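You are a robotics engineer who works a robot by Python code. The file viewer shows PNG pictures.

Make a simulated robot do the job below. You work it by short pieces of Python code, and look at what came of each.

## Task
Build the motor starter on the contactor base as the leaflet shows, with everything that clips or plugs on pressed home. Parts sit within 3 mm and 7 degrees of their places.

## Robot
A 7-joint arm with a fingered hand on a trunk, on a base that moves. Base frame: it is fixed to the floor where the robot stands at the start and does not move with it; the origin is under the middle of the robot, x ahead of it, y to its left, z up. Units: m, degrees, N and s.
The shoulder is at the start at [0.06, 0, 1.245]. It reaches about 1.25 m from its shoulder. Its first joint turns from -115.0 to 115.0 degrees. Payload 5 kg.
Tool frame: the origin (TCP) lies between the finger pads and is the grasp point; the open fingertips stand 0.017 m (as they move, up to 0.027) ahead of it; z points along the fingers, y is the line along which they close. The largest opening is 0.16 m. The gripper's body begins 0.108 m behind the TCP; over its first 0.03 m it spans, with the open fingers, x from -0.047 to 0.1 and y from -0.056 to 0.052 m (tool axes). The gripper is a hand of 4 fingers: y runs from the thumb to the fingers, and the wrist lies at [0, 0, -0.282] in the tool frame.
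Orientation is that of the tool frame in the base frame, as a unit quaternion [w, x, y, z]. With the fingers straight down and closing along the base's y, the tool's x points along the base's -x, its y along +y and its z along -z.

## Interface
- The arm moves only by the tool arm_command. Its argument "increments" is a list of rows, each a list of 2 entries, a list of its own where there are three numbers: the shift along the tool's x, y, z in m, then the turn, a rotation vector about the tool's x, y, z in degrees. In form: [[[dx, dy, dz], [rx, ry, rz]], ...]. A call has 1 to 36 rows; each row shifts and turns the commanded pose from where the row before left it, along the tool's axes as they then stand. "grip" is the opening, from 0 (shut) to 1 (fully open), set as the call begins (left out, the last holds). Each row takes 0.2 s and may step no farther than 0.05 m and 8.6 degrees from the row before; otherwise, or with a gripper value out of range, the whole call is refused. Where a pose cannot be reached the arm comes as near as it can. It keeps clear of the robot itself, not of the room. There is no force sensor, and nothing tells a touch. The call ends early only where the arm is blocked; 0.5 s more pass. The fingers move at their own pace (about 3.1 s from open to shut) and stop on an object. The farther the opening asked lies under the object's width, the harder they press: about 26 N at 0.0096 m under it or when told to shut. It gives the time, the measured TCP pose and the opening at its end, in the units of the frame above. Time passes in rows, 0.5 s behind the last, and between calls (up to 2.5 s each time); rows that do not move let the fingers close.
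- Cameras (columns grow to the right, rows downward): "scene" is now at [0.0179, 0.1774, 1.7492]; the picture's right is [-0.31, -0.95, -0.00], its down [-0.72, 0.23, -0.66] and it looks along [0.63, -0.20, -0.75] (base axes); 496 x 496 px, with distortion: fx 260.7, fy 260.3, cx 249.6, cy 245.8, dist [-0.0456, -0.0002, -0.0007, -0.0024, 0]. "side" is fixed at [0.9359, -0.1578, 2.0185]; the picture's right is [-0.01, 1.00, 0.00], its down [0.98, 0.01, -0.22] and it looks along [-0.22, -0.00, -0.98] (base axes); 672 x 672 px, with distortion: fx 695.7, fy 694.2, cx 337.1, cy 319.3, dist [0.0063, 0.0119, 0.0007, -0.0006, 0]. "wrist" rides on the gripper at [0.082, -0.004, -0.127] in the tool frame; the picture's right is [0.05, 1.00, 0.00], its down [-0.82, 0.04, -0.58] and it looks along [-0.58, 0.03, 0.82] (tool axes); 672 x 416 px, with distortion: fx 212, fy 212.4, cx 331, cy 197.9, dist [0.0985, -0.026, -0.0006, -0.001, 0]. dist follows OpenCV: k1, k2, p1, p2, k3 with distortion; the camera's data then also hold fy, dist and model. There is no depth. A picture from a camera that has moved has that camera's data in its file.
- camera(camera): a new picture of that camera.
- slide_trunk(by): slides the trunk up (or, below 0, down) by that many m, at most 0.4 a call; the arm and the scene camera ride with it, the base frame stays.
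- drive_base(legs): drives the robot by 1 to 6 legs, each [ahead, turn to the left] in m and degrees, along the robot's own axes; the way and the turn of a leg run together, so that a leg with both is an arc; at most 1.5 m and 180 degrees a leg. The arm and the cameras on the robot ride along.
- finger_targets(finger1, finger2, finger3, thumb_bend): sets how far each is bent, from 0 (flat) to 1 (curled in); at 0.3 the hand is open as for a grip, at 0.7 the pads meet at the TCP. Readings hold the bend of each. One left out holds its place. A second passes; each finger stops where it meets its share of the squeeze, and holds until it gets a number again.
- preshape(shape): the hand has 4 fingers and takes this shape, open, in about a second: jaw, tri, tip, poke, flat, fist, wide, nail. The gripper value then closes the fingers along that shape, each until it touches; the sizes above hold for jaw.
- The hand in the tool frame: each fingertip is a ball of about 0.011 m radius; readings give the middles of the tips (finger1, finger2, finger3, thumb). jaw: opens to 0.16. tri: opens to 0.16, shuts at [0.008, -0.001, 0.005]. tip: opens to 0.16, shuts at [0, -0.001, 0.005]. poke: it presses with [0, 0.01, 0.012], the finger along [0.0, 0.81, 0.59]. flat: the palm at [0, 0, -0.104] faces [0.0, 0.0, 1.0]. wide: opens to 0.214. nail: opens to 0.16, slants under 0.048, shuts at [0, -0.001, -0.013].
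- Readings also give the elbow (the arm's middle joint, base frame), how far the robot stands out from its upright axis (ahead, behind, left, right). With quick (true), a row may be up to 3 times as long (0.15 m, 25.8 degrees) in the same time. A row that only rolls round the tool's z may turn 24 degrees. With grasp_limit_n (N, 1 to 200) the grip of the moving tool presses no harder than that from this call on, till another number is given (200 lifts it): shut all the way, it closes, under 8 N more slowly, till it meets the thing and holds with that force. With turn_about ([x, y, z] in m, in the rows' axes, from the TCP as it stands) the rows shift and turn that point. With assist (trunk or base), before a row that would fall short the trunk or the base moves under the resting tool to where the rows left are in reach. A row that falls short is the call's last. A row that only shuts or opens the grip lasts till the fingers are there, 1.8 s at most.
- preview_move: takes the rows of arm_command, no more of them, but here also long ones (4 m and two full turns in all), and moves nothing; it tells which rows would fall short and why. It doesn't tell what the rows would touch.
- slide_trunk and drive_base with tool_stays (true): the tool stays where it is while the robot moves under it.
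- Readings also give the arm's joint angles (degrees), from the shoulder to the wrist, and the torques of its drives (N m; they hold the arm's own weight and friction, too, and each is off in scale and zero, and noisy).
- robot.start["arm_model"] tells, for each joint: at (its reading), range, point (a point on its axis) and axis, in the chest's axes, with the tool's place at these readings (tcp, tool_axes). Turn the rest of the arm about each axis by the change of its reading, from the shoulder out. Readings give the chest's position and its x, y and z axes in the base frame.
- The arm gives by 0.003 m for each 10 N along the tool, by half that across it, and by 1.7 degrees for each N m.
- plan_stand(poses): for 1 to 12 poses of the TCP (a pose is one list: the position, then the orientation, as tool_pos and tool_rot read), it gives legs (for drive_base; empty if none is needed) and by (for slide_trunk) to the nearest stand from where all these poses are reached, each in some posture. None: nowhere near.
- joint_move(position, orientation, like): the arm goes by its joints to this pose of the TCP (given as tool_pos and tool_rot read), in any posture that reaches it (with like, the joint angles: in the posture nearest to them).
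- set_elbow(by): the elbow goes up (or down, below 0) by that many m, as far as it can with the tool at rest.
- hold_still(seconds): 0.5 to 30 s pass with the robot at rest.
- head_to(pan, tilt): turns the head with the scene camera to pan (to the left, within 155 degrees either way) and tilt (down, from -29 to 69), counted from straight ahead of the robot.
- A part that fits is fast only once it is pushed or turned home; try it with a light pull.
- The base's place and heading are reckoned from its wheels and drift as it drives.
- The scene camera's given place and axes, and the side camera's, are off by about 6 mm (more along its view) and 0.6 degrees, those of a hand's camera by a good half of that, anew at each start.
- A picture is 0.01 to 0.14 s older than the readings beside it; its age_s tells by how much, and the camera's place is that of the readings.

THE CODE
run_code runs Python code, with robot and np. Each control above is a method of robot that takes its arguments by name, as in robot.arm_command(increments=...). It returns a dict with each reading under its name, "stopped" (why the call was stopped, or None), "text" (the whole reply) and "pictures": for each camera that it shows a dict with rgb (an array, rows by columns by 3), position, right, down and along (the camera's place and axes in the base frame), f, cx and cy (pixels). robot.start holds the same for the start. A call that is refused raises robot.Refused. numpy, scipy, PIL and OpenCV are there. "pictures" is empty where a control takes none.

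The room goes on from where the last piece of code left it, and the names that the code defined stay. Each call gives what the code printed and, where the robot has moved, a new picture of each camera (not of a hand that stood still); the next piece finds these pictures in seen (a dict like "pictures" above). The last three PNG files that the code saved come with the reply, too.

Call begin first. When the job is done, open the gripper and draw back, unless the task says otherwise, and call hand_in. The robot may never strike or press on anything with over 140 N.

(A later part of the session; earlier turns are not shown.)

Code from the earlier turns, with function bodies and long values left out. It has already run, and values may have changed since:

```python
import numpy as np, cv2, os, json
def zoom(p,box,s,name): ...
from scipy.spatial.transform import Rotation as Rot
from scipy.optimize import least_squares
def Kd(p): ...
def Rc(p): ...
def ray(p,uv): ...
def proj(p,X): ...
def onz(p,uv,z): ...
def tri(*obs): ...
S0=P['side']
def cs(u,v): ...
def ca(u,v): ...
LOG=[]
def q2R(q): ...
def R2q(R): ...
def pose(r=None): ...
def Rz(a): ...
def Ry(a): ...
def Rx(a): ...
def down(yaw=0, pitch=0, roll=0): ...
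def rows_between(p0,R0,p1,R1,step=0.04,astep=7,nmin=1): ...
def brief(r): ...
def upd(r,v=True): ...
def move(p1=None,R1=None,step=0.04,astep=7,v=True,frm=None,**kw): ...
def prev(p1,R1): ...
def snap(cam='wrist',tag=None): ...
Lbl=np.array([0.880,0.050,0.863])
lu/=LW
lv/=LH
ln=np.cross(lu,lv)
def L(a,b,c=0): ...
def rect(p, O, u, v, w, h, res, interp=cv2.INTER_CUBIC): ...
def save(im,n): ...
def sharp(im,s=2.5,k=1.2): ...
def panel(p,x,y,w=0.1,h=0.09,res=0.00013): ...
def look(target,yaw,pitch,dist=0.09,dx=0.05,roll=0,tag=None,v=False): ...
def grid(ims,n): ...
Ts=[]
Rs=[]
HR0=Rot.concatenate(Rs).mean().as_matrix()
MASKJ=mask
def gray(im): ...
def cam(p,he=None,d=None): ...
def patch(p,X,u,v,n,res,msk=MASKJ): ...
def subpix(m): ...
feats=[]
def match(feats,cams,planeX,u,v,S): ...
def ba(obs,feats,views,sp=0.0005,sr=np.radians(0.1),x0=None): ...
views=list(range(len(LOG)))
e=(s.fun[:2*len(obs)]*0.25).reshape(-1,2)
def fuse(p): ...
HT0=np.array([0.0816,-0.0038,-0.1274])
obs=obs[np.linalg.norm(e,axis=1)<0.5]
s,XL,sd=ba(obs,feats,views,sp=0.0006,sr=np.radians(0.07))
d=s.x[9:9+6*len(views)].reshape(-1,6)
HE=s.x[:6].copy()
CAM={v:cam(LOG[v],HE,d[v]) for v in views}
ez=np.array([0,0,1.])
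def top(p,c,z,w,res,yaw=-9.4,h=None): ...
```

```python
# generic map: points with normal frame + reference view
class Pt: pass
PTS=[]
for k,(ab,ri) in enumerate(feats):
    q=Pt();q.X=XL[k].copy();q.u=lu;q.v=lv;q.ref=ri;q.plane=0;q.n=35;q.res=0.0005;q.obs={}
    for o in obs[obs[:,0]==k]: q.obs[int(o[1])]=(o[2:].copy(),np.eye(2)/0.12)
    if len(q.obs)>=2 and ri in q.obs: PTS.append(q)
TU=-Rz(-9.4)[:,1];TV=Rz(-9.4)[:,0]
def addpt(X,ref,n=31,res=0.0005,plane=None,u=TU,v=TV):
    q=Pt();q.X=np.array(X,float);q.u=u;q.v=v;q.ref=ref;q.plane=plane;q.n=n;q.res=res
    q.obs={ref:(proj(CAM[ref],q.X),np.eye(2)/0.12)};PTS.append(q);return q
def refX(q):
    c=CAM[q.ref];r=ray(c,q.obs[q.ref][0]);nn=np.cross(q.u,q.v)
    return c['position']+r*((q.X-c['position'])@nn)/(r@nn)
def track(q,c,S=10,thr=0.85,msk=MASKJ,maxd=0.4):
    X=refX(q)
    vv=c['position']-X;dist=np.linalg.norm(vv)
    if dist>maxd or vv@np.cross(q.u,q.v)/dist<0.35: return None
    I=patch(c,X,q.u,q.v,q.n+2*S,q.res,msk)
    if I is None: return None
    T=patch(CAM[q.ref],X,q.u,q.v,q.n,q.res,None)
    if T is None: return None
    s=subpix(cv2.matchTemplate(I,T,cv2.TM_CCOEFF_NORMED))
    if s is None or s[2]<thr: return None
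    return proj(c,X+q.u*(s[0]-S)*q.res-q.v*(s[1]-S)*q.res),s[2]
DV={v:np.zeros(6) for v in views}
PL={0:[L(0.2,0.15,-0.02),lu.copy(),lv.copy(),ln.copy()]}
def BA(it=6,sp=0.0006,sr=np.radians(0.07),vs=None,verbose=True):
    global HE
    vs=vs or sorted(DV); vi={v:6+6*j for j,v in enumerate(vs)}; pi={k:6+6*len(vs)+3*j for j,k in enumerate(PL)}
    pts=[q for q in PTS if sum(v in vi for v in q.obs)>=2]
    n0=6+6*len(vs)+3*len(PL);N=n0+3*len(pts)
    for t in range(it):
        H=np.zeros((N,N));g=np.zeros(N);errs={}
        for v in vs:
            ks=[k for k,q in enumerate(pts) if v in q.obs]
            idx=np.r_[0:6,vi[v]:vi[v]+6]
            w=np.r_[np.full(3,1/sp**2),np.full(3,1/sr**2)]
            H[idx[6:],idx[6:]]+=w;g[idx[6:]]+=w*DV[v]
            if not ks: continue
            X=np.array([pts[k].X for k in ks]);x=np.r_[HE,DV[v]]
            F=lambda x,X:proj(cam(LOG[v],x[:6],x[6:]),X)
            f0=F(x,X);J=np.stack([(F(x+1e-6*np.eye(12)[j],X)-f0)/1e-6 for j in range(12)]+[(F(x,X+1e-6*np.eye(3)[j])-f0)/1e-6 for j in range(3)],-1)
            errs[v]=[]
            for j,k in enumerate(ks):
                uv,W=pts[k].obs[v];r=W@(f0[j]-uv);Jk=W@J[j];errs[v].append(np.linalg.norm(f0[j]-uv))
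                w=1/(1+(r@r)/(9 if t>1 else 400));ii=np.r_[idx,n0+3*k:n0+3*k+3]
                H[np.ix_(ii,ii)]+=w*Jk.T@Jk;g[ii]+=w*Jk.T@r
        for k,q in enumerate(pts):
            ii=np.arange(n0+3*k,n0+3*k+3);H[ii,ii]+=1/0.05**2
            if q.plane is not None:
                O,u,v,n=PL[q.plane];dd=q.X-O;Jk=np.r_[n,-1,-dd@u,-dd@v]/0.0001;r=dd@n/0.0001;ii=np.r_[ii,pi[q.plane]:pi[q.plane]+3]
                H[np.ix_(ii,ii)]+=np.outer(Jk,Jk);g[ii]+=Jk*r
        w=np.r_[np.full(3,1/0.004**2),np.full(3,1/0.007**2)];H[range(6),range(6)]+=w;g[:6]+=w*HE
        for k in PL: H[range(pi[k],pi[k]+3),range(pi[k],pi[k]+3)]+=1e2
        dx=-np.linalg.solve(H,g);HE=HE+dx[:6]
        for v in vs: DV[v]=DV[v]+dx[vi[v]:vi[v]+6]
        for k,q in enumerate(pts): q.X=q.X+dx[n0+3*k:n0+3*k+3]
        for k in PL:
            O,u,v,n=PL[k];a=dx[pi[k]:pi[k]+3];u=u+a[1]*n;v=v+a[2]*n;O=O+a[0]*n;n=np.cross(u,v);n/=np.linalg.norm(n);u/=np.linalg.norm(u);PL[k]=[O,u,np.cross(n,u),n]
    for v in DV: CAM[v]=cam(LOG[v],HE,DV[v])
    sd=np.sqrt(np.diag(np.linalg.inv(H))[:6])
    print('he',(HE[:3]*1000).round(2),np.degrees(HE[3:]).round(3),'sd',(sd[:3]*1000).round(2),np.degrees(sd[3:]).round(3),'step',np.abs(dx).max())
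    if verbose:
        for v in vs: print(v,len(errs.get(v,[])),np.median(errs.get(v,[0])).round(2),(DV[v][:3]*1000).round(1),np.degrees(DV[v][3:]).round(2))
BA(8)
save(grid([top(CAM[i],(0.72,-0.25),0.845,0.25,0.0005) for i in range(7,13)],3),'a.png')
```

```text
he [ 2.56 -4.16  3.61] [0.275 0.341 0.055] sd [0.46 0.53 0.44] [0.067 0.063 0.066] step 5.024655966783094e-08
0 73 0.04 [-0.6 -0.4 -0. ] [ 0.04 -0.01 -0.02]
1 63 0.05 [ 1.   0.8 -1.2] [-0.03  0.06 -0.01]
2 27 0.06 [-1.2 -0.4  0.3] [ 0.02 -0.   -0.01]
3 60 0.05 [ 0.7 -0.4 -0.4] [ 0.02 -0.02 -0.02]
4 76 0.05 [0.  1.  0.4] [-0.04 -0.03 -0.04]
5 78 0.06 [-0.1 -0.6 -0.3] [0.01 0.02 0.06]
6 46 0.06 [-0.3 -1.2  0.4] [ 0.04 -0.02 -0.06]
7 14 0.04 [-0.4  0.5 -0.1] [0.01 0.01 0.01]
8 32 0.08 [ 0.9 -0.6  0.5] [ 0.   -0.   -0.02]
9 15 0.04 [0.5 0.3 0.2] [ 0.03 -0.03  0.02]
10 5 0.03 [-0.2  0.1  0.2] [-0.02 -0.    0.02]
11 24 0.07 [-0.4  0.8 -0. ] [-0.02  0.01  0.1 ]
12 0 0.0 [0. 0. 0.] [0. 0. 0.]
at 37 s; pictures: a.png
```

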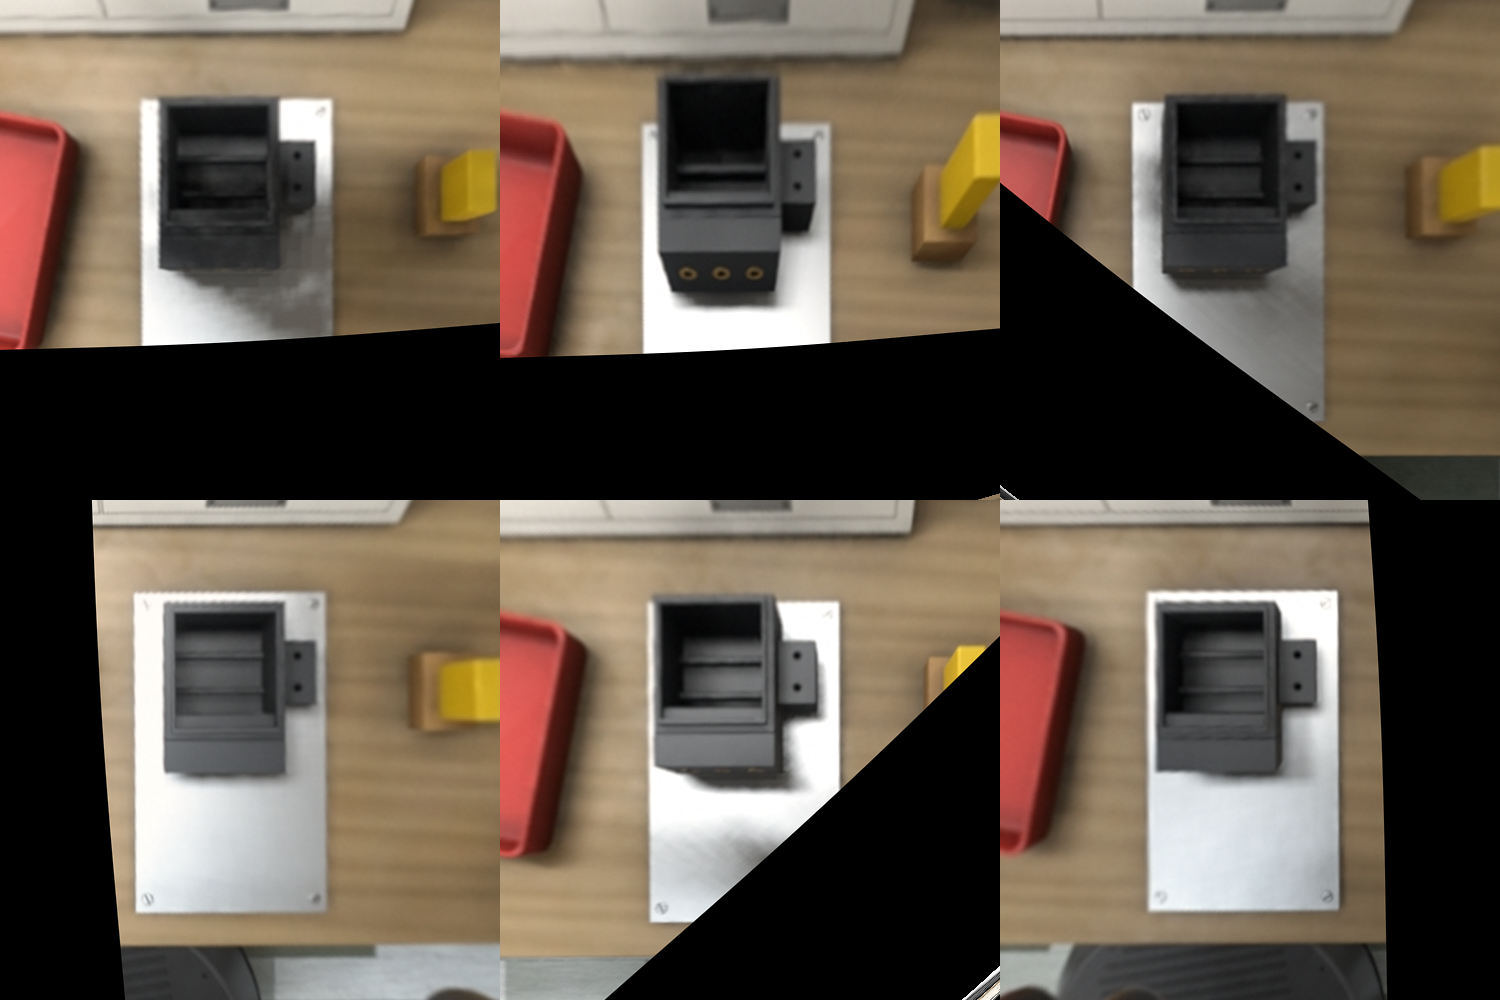

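```python
def gp(i,x,y,c=(0.72,-0.25),z=0.845,w=0.25,res=0.0005):
    X=np.array([c[0],c[1],z])+TU*(x*res-w/2)+TV*(w/2-y*res); return (CAM[i],proj(CAM[i],X))
cs_={'br':[(7,333,99),(8,330,124),(9,324,102),(10,326,92),(11,340,102),(12,339,91)],'bl':[(7,141,99),(8,142,124),(9,132,102),(10,134,92),(12,148,91)],
'fl':[(10,135,411),(11,150,421),(12,148,410)],'fr':[(9,324,420),(10,327,412),(12,339,410)],'h1':[(7,297,155),(8,297,154),(9,297,155),(10,297,155),(11,297,155),(12,297,155)],'h2':[(7,297,187),(8,297,186),(9,297,187),(10,297,187),(11,297,187),(12,297,187)]}
PC={}
for n,l in cs_.items():
    X,e=tri(*[gp(*a) for a in l]);PC[n]=X;print(n,X,np.abs(e).max())
print(np.linalg.norm(PC['br']-PC['bl']),np.linalg.norm(PC['br']-PC['fr']),np.degrees(np.arctan2(*(PC['br']-PC['fr'])[1::-1])),np.degrees(np.arctan2(*(PC['bl']-PC['fl'])[1::-1])))
```

```text
br [ 0.7951 -0.308   0.8257] 0.3
bl [ 0.8123 -0.2054  0.8252] 0.5
fl [ 0.6413 -0.1775  0.8245] 0.4
fr [ 0.6249 -0.2799  0.8261] 0.5
h1 [ 0.763  -0.2809  0.8454] 0.2
h2 [ 0.7472 -0.2783  0.8454] 0.2
0.1039716420765253 0.17253051578450435 -9.355749188917324 -9.265699876628416
at 37 s; pictures: none, as the robot has not moved
```

```python
BY=-9.31; BU=-Rz(BY)[:,1];BVv=Rz(BY)[:,0]
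PCc=np.mean([PC[k] for k in('br','bl','fl','fr')],0);print(PCc)
for n,ref in [('br',10),('bl',10),('fl',10),('fr',10),('h1',10),('h2',10)]:
    addpt(PC[n],ref,n=21 if n[0]!='h' else 17)
def trackall(vs,S=8,thr=0.88,msk=MASKJ):
    for v in vs:
        for q in PTS:
            if v==q.ref: continue
            t=track(q,CAM[v],S,thr,msk)
            if t is not None: q.obs[v]=(t[0],np.eye(2)/(0.12 if q.plane==0 else 0.2))
            else: q.obs.pop(v,None)
# extra leaflet points from the close base views
def leafpts(v,msk=MASKJ):
    O,u,vv,n=PL[0];c=CAM[v];o=O-0.21*u-0.17*vv
    im=rect(c,o,u,vv,0.42,0.31,0.0005);k=0
    for x,y in cv2.goodFeaturesToTrack(cv2.GaussianBlur(gray(im),(0,0),1.5),200,0.02,16,blockSize=15)[:,0]:
        X=o+u*x*0.0005+vv*(0.31-y*0.0005);a=(X-Lbl)@lu;b=(X-Lbl)@lv
        if not(0.005<a<0.405 and -0.02<b<0.27):continue
        if patch(c,X,u,vv,41,0.0005,msk) is None or np.linalg.norm(X-c['position'])>0.25: continue
        if min(np.linalg.norm(X-q.X) for q in PTS)>0.009: addpt(X,v,n=31,plane=0,u=u,v=vv);k+=1
    return k
print([leafpts(v) for v in (5,6,7,9,11,12)])
trackall(views);BA(5);trackall(views,4);BA(5,verbose=False)
for q in PTS:
    if q.plane is None: print(q.X,list(q.obs))
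def gam(im,g=0.55): return (255*(im/255.)**g).astype(np.uint8)
def crop(c,X,r=60,s=6,g=0.6,rot=True):
    uv=proj(c,X);M=np.array([[1/s,0,uv[0]-r],[0,1/s,uv[1]-r]])
    if rot: M=np.array([[-1/s,0,uv[0]+r],[0,-1/s,uv[1]+r]])
    im=cv2.warpAffine(c['rgb'],M,(2*r*s,2*r*s),flags=cv2.INTER_CUBIC|cv2.WARP_INVERSE_MAP)
    return gam(im,g)
def vcam(c,X,w=0.1,n=600,up=None):
    # virtual pinhole camera at the same place, looking straight at X, w metres wide there
    a=np.array(X)-c['position'];dist=np.linalg.norm(a);a/=dist
    up=np.array(c['down']) if up is None else up
    dn=-(up-a*(up@a));dn/=np.linalg.norm(dn);rt=np.cross(dn,a)
    q=dict(position=c['position'],right=rt,down=dn,along=a,f=n*dist/w,cx=(n-1)/2,cy=(n-1)/2,dist=np.zeros(5))
    q['rgb']=rect(c,X-rt*w/2+dn*w/2,rt,-dn,w,w,w/n);return q
BC=np.array([0.757,-0.242,0.845])
VC=[vcam(CAM[i],BC,0.11,520) for i in range(7,13)]
save(grid([sharp(gam(q['rgb']),4,0.8) for q in VC],3),'a.png')
```

```text
[ 0.7184 -0.2427  0.8253]
[28, 24, 2, 0, 0, 2]
he [ 2.69 -4.07  3.62] [0.266 0.347 0.048] sd [0.32 0.45 0.38] [0.04  0.05  0.044] step 9.938861170813176e-07
0 89 0.04 [-0.6 -0.4 -0. ] [ 0.05 -0.01 -0.04]
1 64 0.04 [ 1.   0.9 -1.2] [-0.01  0.07 -0.05]
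2 54 0.06 [-1.3 -0.5  0.2] [ 0.04 -0.06  0.02]
3 88 0.05 [ 0.7 -0.4 -0.4] [ 0.02 -0.02 -0.04]
4 103 0.04 [0.  1.1 0.4] [-0.03 -0.02 -0.06]
5 140 0.05 [-0.1 -0.6 -0.3] [-0.01  0.04  0.06]
6 108 0.06 [-0.2 -1.3  0.4] [ 0.05 -0.02 -0.08]
7 49 0.08 [-0.4  0.5 -0.3] [-0.01 -0.05  0.02]
8 78 0.1 [ 1.1 -0.6  0.4] [-0.01 -0.02 -0.05]
9 45 0.07 [ 0.5  0.3 -0. ] [ 0.04 -0.04  0.02]
10 22 0.06 [-0.3  0.2  0.4] [-0.01  0.01  0.06]
11 82 0.06 [-0.1  0.7 -0.1] [0.   0.04 0.12]
12 37 0.07 [-0.3  0.1  0.7] [-0.05  0.05  0.04]
he [ 2.68 -4.06  3.63] [0.27  0.346 0.051] sd [0.31 0.45 0.37] [0.038 0.049 0.043] step 8.082102670626474e-07
[ 0.7951 -0.3077  0.8266] [10, 7, 8, 9, 11, 12]
[ 0.812  -0.2054  0.8266] [10, 7, 8, 9, 12]
[ 0.6419 -0.1778  0.8266] [10, 11, 12]
[ 0.6251 -0.2799  0.8268] [10, 12]
[ 0.763  -0.2808  0.846 ] [10, 7, 8, 9, 11, 12]
[ 0.7472 -0.2782  0.8459] [10, 7, 8, 9, 11, 12]
at 37 s; pictures: a.png
```

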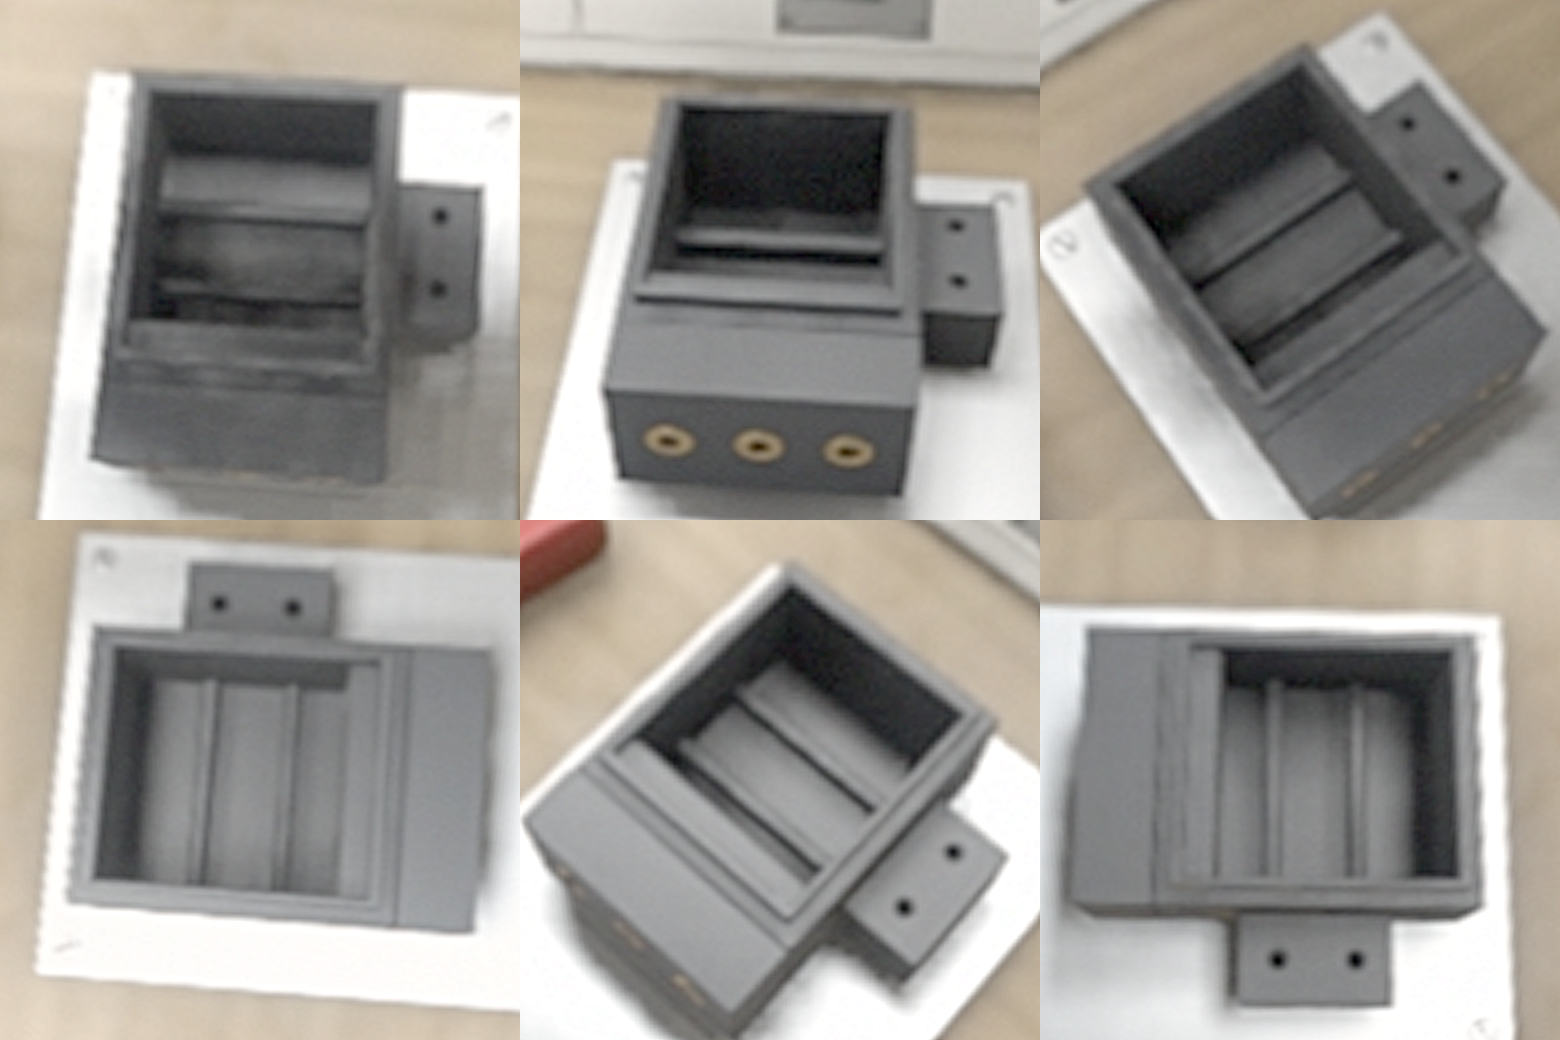

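```python
ZP=0.8266
BO=np.array([0.7551,-0.2795,ZP])-BU*0.0   # provisional
BR_=np.array([BU,BVv,ez]).T
def toB(X): return (np.array(X)-BO)@BR_*1000
def frB(x,y=None,z=None):
    a=np.array(x if y is None else [x,y,z],float); return BO+a@BR_.T/1000
def T(V,pts,n=520,cols=3):
    o=[]
    for x,y in pts:
        o.append((V[int(y//n)*cols+int(x//n)],np.array([x%n,y%n],float)))
    X,e=tri(*o);return X,np.abs(e).max()
G={'rimBL':[(151,91),(678,105),(94,880),(791,584),(1455,650),(1115,185)],'rimBR':[(378,101),(892,110),(114,648),(965,716),(1453,877),(1303,63)],
'rimFR':[(362,359),(380,662),(787,914),(1185,878),(1468,262)],'rimFL':[(127,345),(371,900),(617,754),(1192,648),(1262,388)],
'topFL':[(606,388),(474,932),(523,818),(1090,630)],'topFR':[(916,405),(491,649),(722,1010),(1069,904),(1546,328)],
'outBR':[(402,86),(96,628),(997,720),(1481,905)],'outBL':[(134,72),(70,902),(788,562),(1482,637),(1085,185)],
'sockBR':[(483,187),(996,205),(190,565),(1007,855),(1392,1005),(1418,82)],'sockFR':[(1001,314),(333,569),(907,976),(1237,1005),(1504,179)],
'botFL':[(617,479)],}
for k,l in G.items():
    if len(l)>1: X,e=T(VC,l);G[k]=X;print(k,toB(X).round(1),e)
for k in('br','bl','fl','fr'): print(k,toB(PC[k]).round(1))
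```

```text
rimBL [-61.6  26.2  33.6] 2.3
rimBR [-14.9  25.8  35.5] 3.4
rimFR [-14.1 -27.4  32.4] 7.6
rimFL [-60.9 -27.   34.2] 6.9
topFL [-65.7 -48.5  30.2] 3.3
topFR [ -9.8 -49.1  32.2] 6.3
outBR [-10.   31.4  31.1] 1.1
outBL [-66.3  31.7  30.2] 6.4
sockBR [ 8.9 14.9 18.8] 2.0
sockFR [  9.3 -16.5  18.8] 8.5
br [21.6 44.1 -0.9]
bl [-82.3  44.5  -1.4]
fl [ -82.2 -128.8   -2.1]
fr [  21.5 -128.4   -0.5]
at 37 s; pictures: none, as the robot has not moved
```

```python
BO=frB(-38,0,0)
def sample(c,X,ch=None):
    if 'g' not in c: c['g']=gray(c['rgb'])
    im=c['g'] if ch is None else ch(c['rgb'])
    sh=X.shape[:-1];uv=proj(c,X.reshape(-1,3)).reshape(*sh,2).astype(np.float32)
    return cv2.remap(im,uv[...,0],uv[...,1],cv2.INTER_CUBIC)
def ortho(c,z,cx=0,cy=0,w=100,res=0.2,h=None,F=None,g=0.55,gridstep=10,sh=0.8):
    F=F or frB; h=h or w
    O=F(cx-w/2,cy-h/2,z);u=(F(1,0,0)-F(0,0,0))*1000;v=(F(0,1,0)-F(0,0,0))*1000
    im=np.ascontiguousarray(sharp(gam(rect(c,O,u,v,w/1000,h/1000,res/1000),g),0.8/res,sh))
    if gridstep:
        for x in np.arange(np.ceil((cx-w/2)/gridstep)*gridstep,cx+w/2,gridstep):
            for y in np.arange(np.ceil((cy-h/2)/gridstep)*gridstep,cy+h/2,gridstep):
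                px,py=int(round((x-cx+w/2)/res-.5)),int(round((cy+h/2-y)/res-.5))
                cv2.drawMarker(im,(px,py),(255,0,0) if (x==0 or y==0) else (0,255,255),cv2.MARKER_CROSS,5,1)
    return im
save(grid([ortho(CAM[i],34,5,-8,100) for i in range(7,13)],3),'a.png')
save(grid([ortho(CAM[i],8,5,-8,100) for i in range(7,13)],3),'b.png')
```

```text
at 37 s; pictures: a.png, b.png
```

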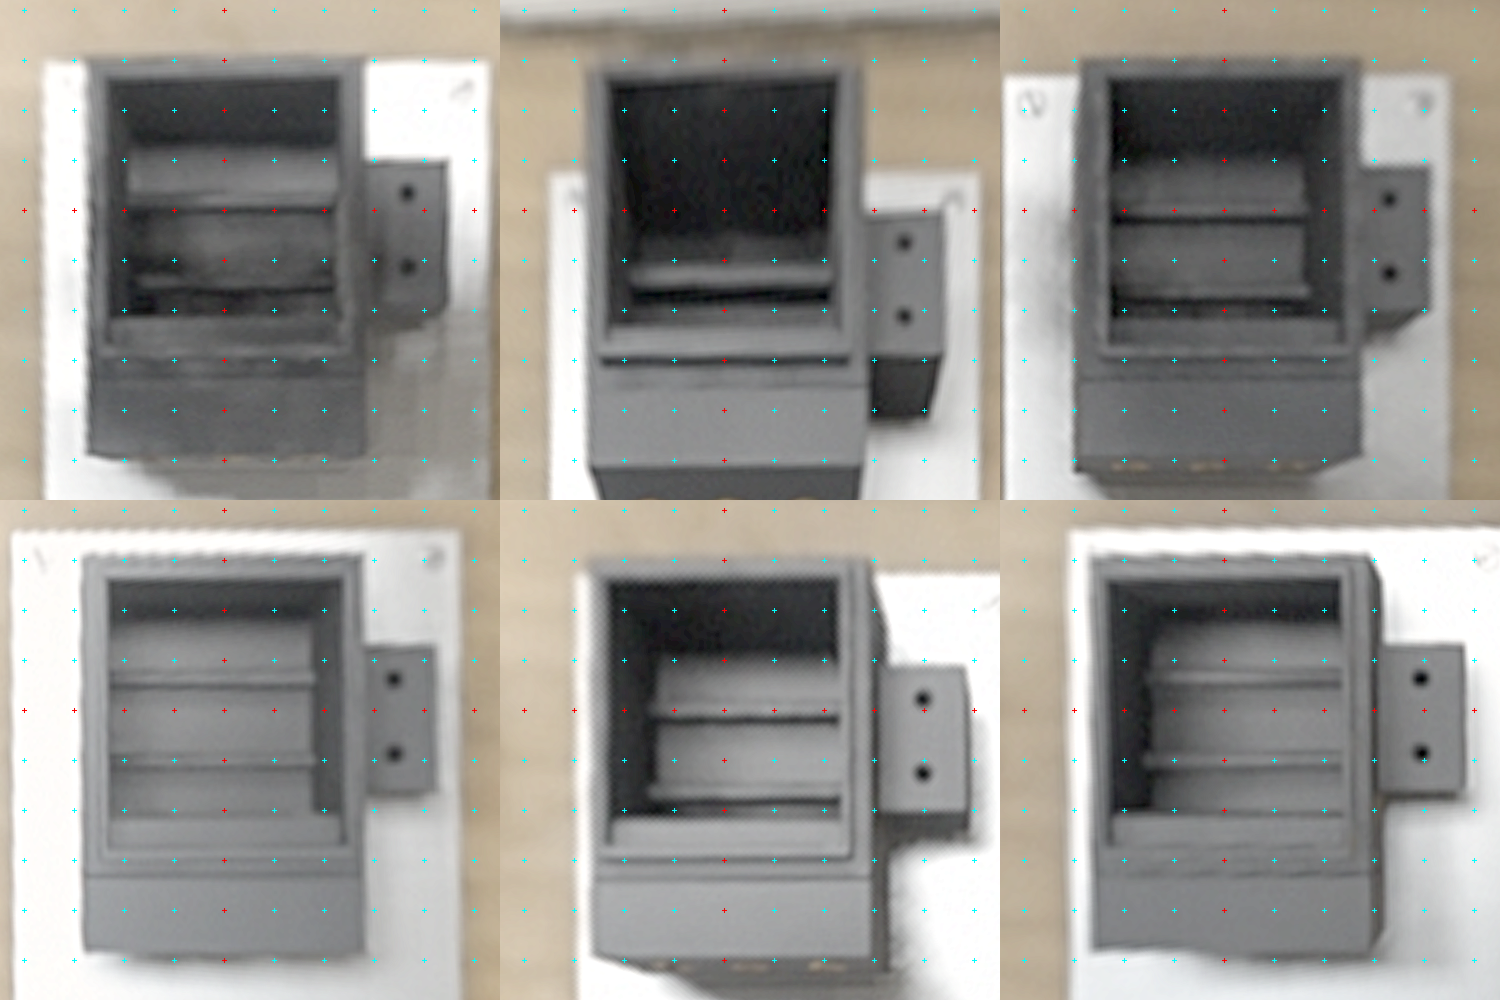

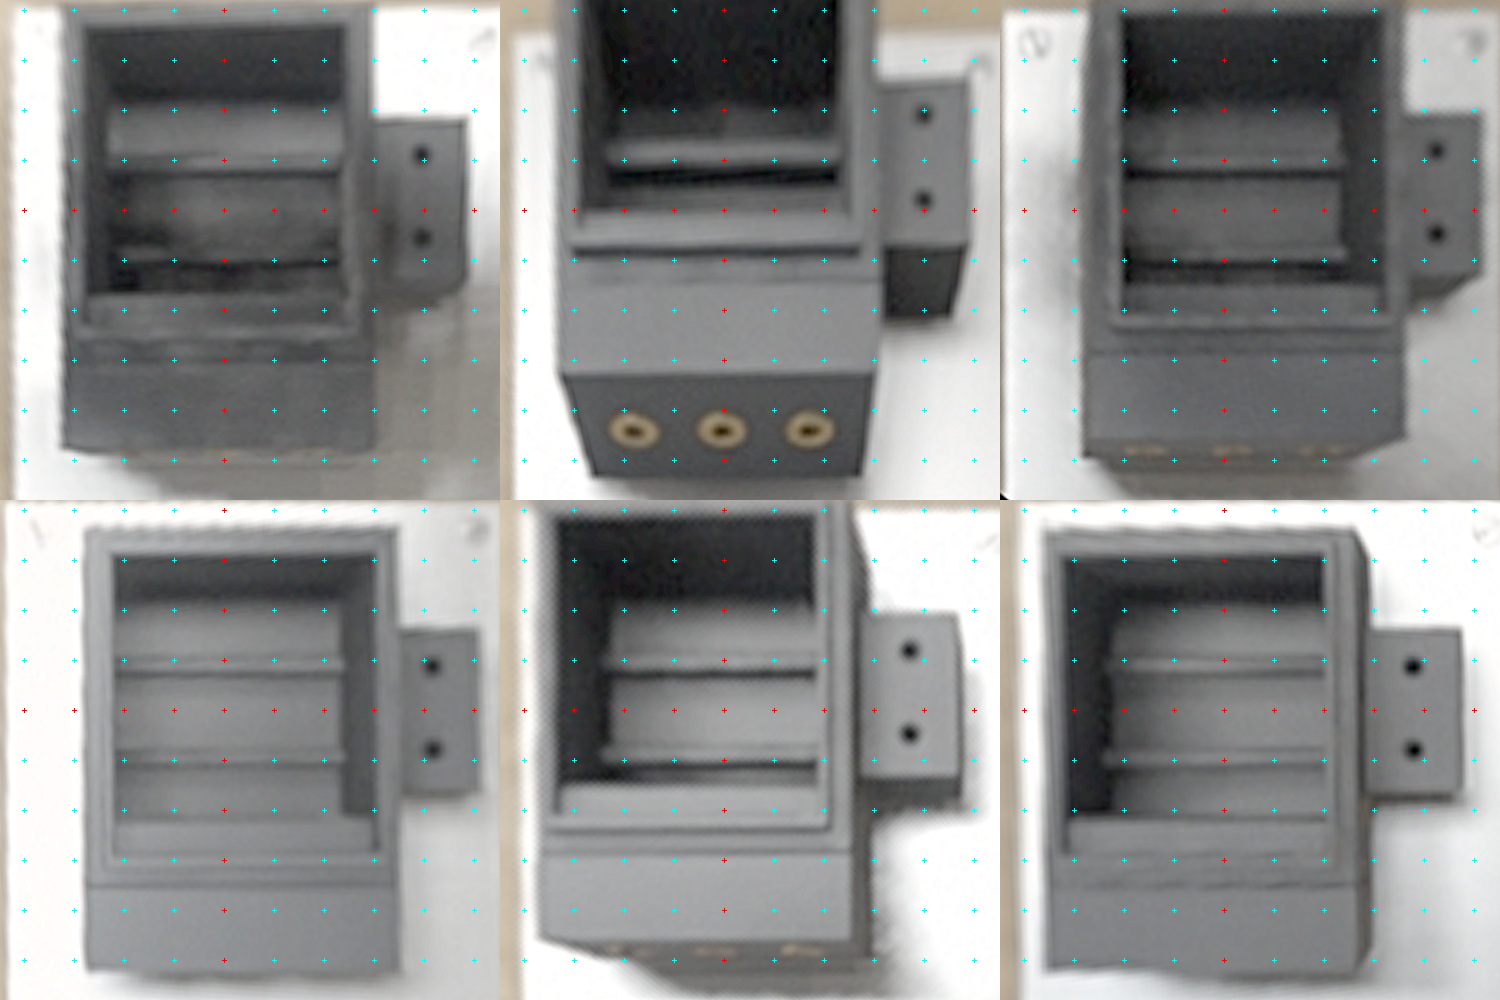

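```python
def fitcam(p,obs,sp=0.008,sr=0.012):
    X=np.array([o[0] for o in obs]);U=np.array([o[1] for o in obs])
    f=lambda x:np.r_[((proj(cam(p,x),X)-U)/0.3).ravel(),x[:3]/sp,x[3:]/sr]
    s=least_squares(f,np.zeros(6),x_scale=0.001);print(s.x[:3]*1000,np.degrees(s.x[3:]),np.abs(s.fun[:-6]*0.3).max());return s.x
o=[(np.r_[PC[k][:2],ZP],cs(*uv)) for k,uv in [('fl',(879,947)),('fr',(1048,977)),('bl',(931,660)),('br',(1108,690))]]
o+=[(frB(38,8,19.4),cs(1063,752)),(frB(38,-8,19.4),cs(1059,779))]
xs=fitcam(S0,o)
Sc=cam(S0,xs)
def patch2(p,X,u,v,n,res):
    a,b=np.meshgrid((np.arange(n)-(n-1)/2)*res,-(np.arange(n)-(n-1)/2)*res)
    return sample(p,X+a[...,None]*u+b[...,None]*v)
o2=[]
for q in PTS:
    if q.plane!=0: continue
    X=refX(q);Tm=patch(CAM[q.ref],X,q.u,q.v,61,0.0005,MASKJ)
    if Tm is None: continue
    Tm=cv2.GaussianBlur(Tm,(0,0),2);I=patch2(Sc,X,q.u,q.v,61+40,0.0005)
    s_=subpix(cv2.matchTemplate(I,Tm,cv2.TM_CCOEFF_NORMED))
    if s_ and s_[2]>0.85: o2.append((X,proj(Sc,X+q.u*(s_[0]-20)*0.0005-q.v*(s_[1]-20)*0.0005)))
print(len(o2))
xs=fitcam(S0,o+o2);Sc=cam(S0,xs)
ZT=0.8236
for n,uv,h in [('core',(570,846),0.024),('coil',(318,576),0.03),('burnt',(342,264),0.03),('relay',(137,243),0.05),('spring',(1393,391),0.01),('cover',(1327,551),0.04),('blue',(1230,186),0.028),('yellow',(1203,812),0.04),('carrier',(1278,995),0.04),('leaf tr',(1354,355),0.258),('leaf tl',(399,182),0.258),('leaf br',(1189,639),0.0),('foot tr',(1257,298),0.003),('table br',(1440,108),0),('table b2',(860,0),0)]:
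    print(n,onz(Sc,cs(*uv),ZT+h).round(3),toB(onz(Sc,cs(*uv),ZT+h)).round(0))
print(PL)
```

```text
[ 3.8519  5.1353 -6.6561] [-0.415  -0.1289 -0.253 ] 0.6458359504312626
164
[ 1.221   1.5528 -0.9626] [-0.603  -0.0269 -0.3768] 0.6746490927583864
core [ 0.704 -0.     0.848] [-229.  -95.   21.]
coil [0.856 0.137 0.854] [-389.   32.   27.]
burnt [1.023 0.117 0.854] [-397.  200.   27.]
relay [1.03  0.22  0.874] [-500.  191.   47.]
spring [ 0.965 -0.457  0.834] [179. 236.   7.]
cover [ 0.879 -0.419  0.864] [156. 145.  37.]
blue [ 1.07  -0.358  0.852] [ 64. 324.  25.]
yellow [ 0.733 -0.359  0.864] [120.  -9.  37.]
carrier [ 0.627 -0.407  0.864] [ 184. -106.   37.]
leaf tr [ 0.975 -0.376  1.082] [ 98. 232. 255.]
leaf tl [1.041 0.038 1.082] [-322.  230.  255.]
leaf br [ 0.826 -0.353  0.824] [99. 82. -3.]
foot tr [ 1.014 -0.38   0.827] [ 95. 272.   0.]
table br [ 1.115 -0.474  0.824] [172. 387.  -3.]
table b2 [ 1.166 -0.159  0.824] [-148.  386.   -3.]
{0: [array([ 0.9437, -0.1627,  0.9795]), array([-0.1599, -0.9871, -0.0032]), array([ 0.4918, -0.0825,  0.8668]), array([-0.8559,  0.1371,  0.4987])]}
at 37 s; pictures: none, as the robot has not moved
```

```python
_snap=snap
def snap(cam_='wrist',tag=None):
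    p=_snap(cam_,tag);fuse(p);p['g']=gray(p['rgb']);DV[p['i']]=np.zeros(6);CAM[p['i']]=cam(p,HE,DV[p['i']]);return p
def look(target,yaw,pitch,dist=0.09,dx=0.05,roll=0,tag=None,v=False,dy=0):
    R=down(yaw,pitch,roll)
    p=np.array(target)-R@np.array([dx,dy,dist])
    r=move(p,R,v=v)
    if r['stopped']: print('STOP',r['stopped']); raise RuntimeError(r['text'])
    upd(robot.hold_still(seconds=0.5),False)
    return snap(tag=tag)['i']
move([0.74,-0.15,1.0],down(40))
C=np.array([0.704,0.0,0.835])
V=[look(C,*a,tag='core',v=True) for a in [(60,0,0.07,0.06),(20,20,0.08,0.02),(-30,35,0.08,0.02),(-30,0,0.06,0.07),(-75,15,0.07,0.02),(-118,0,0.07,0.0)]]
V_core=V
save(grid([LOG[i]['rgb'][::-1,::-1] for i in V],2),'a.png')
VC=[vcam(CAM[i],C,0.08,520) for i in V]
save(grid([sharp(gam(q['rgb']),5,0.8) for q in VC],3),'b.png')
```

```text
t 38.8 pos [ 0.7399 -0.1514  1.0012] z [ 0.  0. -1.] yaw 40.1 w 0.1601 stop None q [39.1, 30.4, 26.2, 123.7, -25.3, 31.3, -123.8]
  err mm [-0.1 -1.4  1.2] deg [0.   0.   0.13]
t 40.6 pos [0.7335 0.0545 0.9047] z [-0.006  0.003 -1.   ] yaw 60.0 w 0.1601 stop None q [12.0, 39.1, 20.6, 126.7, -38.3, 20.7, -109.0]
  err mm [-0.5  2.5 -0.3] deg [0.18 0.37 0.  ]
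t 43.0 pos [ 0.6958 -0.0057  0.9172] z [ 0.327  0.116 -0.938] yaw 20.1 w 0.1601 stop None q [8.6, 32.9, 2.7, 144.3, -25.4, -17.2, -90.9]
  err mm [-0.1 -2.8  0.2] deg [-0.09 -0.37  0.09]
t 44.1 pos [ 0.6924 -0.0007  0.9158] z [ 0.385  0.052 -0.921] yaw 10.5 w 0.1601 stop None q [0.2, 33.7, -2.8, 146.8, -13.4, -23.7, -89.4]
  err mm [ 14.  -15.5   3.8] deg [ 0.91 12.45 40.25]
t 46.6 pos [ 0.7661 -0.0358  0.8948] z [-0.006 -0.    -1.   ] yaw -30.0 w 0.1601 stop None q [1.2, 39.8, -3.2, 122.3, 6.6, 18.4, -69.9]
  err mm [ 1.5 -0.8 -0.2] deg [-0.02  0.36 -0.02]
t 48.9 pos [0.7048 0.0013 0.907 ] z [ 0.071 -0.245 -0.967] yaw -75.1 w 0.1601 stop None q [-35.1, 40.4, -30.0, 133.2, 24.8, 9.9, -27.6]
  err mm [ 0.5  2.5 -0.8] deg [ 0.29 -0.3  -0.12]
t 51.1 pos [ 0.7041 -0.0018  0.907 ] z [-0.004 -0.    -1.   ] yaw -118.4 w 0.1601 stop None q [-19.5, 37.7, -22.7, 131.5, 46.7, 18.9, -15.4]
  err mm [ 0.1 -1.8  2. ] deg [-0.02  0.26 -0.41]
at 52 s; pictures: scene, wrist, side, a.png, b.png
```

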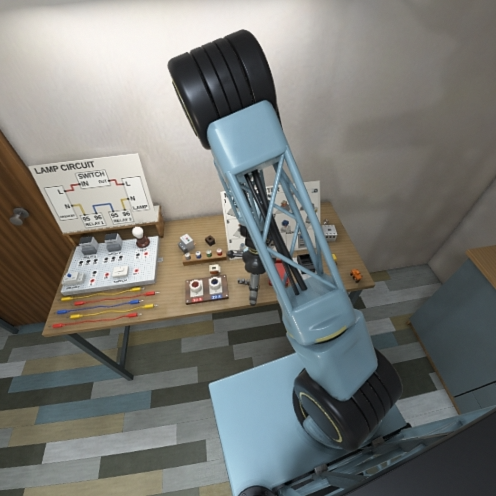

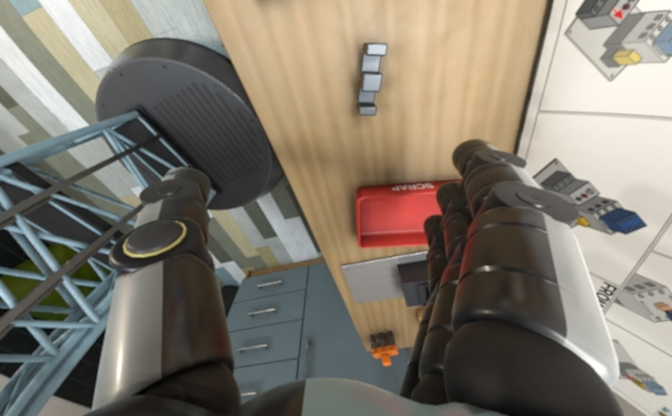

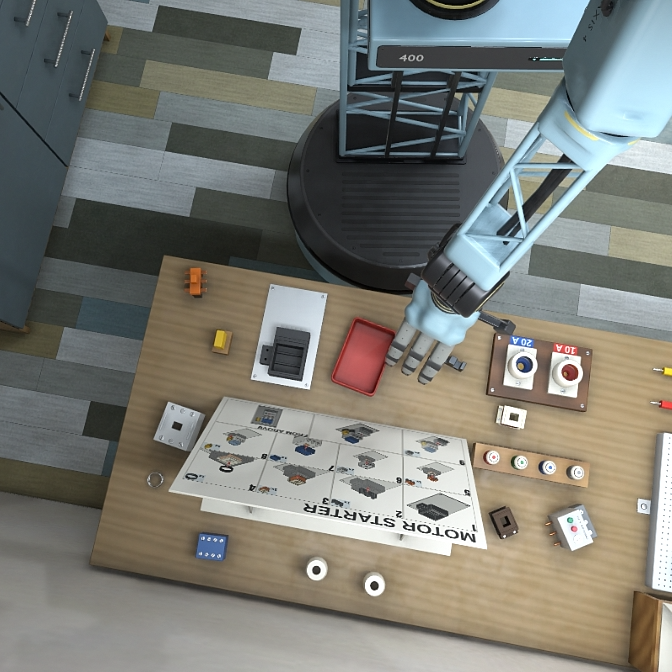

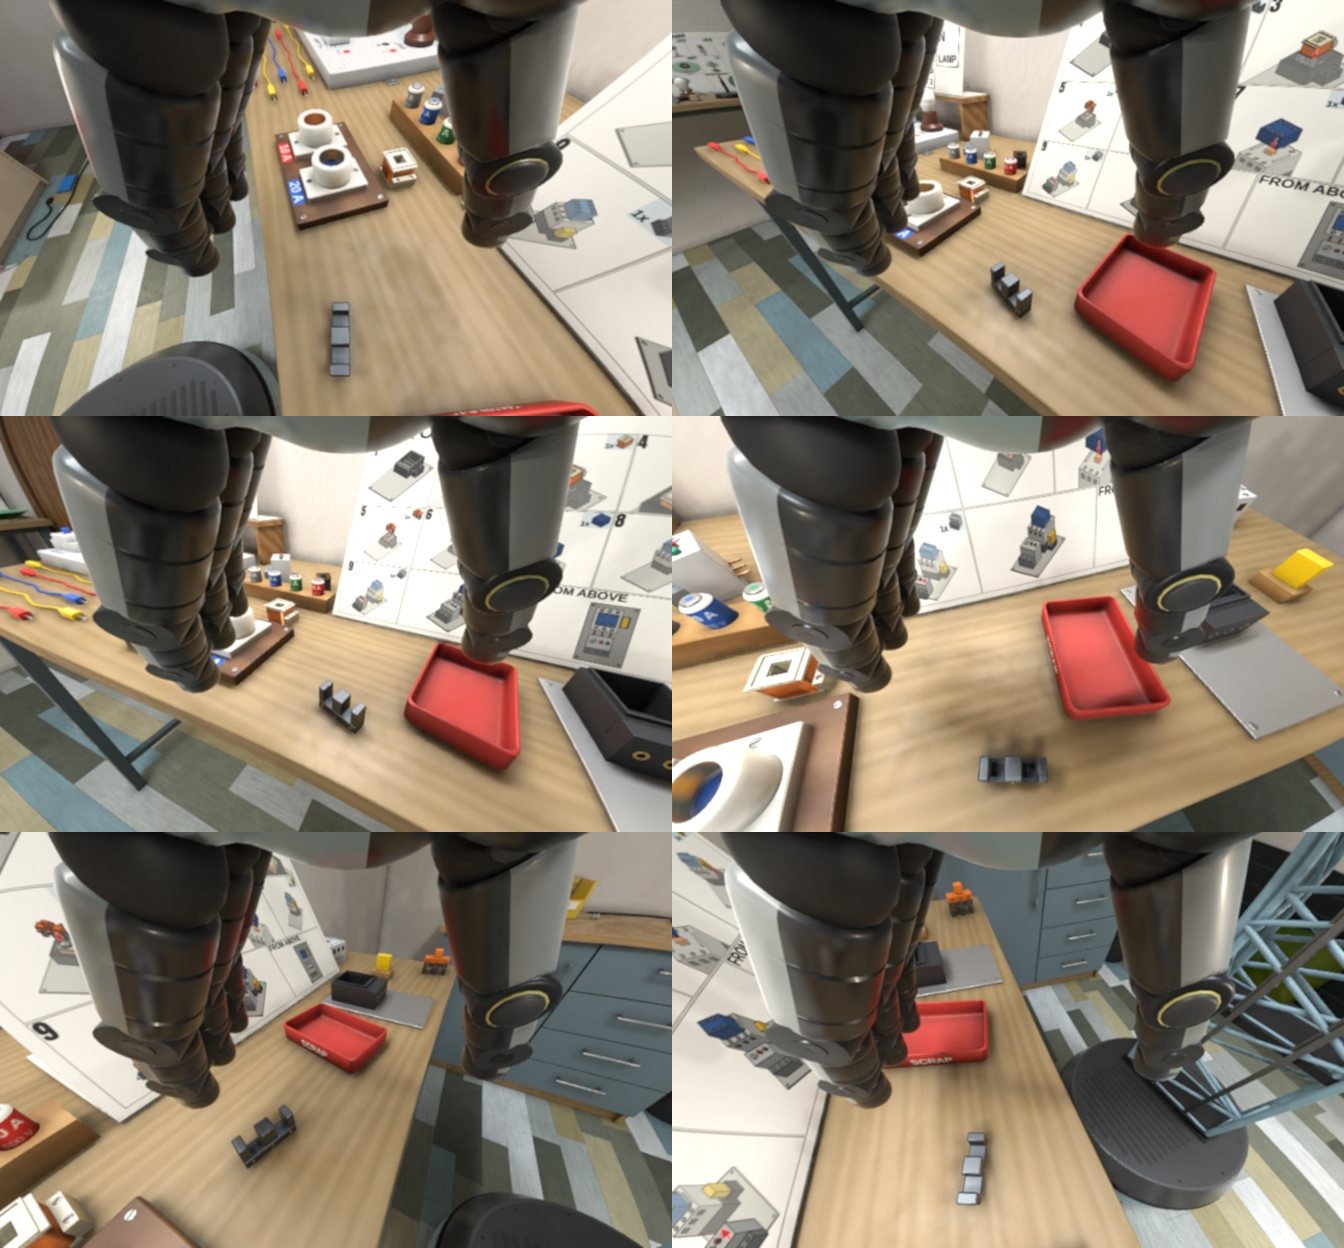

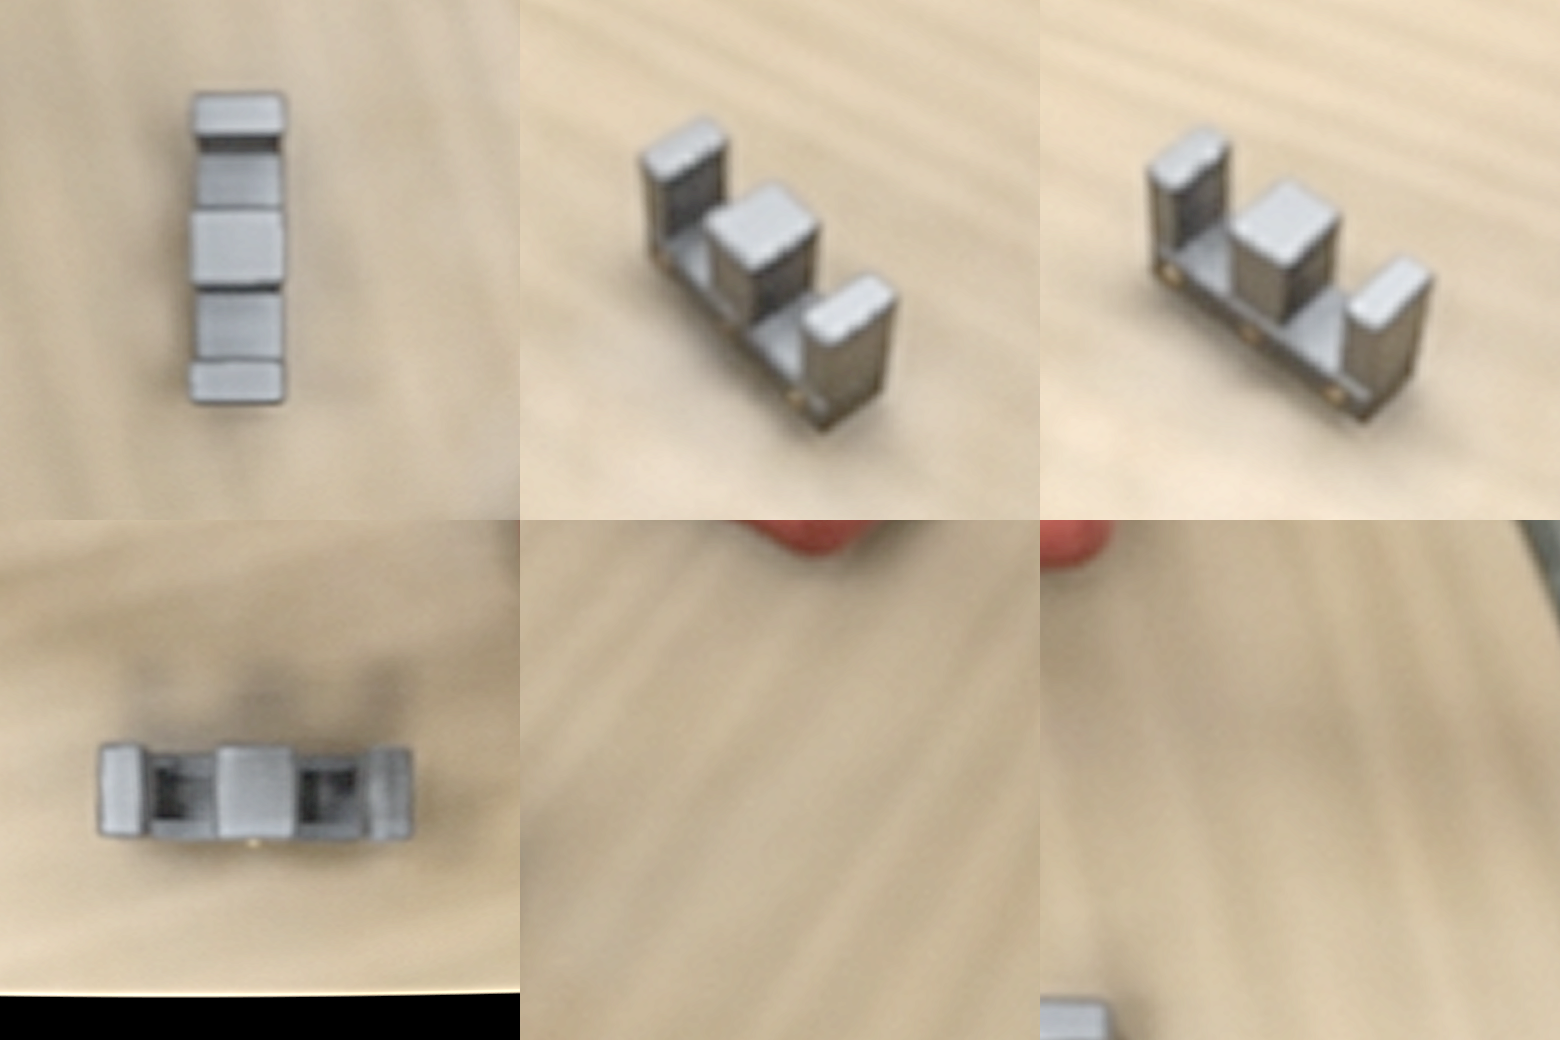

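```python
for i in V: print(i,LOG[i]['tool'][0],CAM[i]['position'])
print(onz(CAM[V[5]],(372,81),0.847),onz(CAM[V[4]],(671-266,415-(1133-832)),0.847))
move([0.66,-0.1,1.05],down(-60))
move([0.62,-0.3,1.1],down(-9.3))
s2=robot.camera(camera='side')['pictures']['side']
save(np.hstack([cv2.resize(p['rgb'][250:610,140:620][::-1,::-1],None,fx=1.6,fy=1.6,interpolation=cv2.INTER_CUBIC) for p in (S0,s2)]),'a.png')
```

```text
13 [0.7334 0.0547 0.9044] [ 0.6945 -0.0181  1.0276]
14 [ 0.6961 -0.0062  0.9169] [ 0.5837 -0.0478  1.0029]
15 [ 0.6924 -0.0006  0.9158] [ 0.5711 -0.0225  0.9962]
16 [ 0.766  -0.0361  0.895 ] [0.6936 0.0058 1.0178]
17 [0.7055 0.001  0.9052] [0.6736 0.1081 1.0028]
18 [ 0.7042 -0.0013  0.9071] [0.7422 0.0731 1.0291]
[0.7608 0.04   0.847 ] [0.7538 0.0445 0.847 ]
t 53.9 pos [ 0.6575 -0.0993  1.0502] z [ 0.005  0.004 -1.   ] yaw -59.7 w 0.1601 stop None q [-8.1, 16.7, -23.8, 135.6, 14.1, 29.6, -57.3]
  err mm [-2.5  0.7  0.2] deg [ 0.24 -0.27  0.25]
t 56.0 pos [ 0.6212 -0.2988  1.1034] z [-0.004 -0.006 -1.   ] yaw -9.2 w 0.1601 stop None q [20.3, 15.4, -19.6, 126.4, 7.4, 39.3, -125.7]
  err mm [1.2 1.2 3.4] deg [-0.32  0.26  0.12]
at 56 s; pictures: scene, wrist, side, a.png
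```

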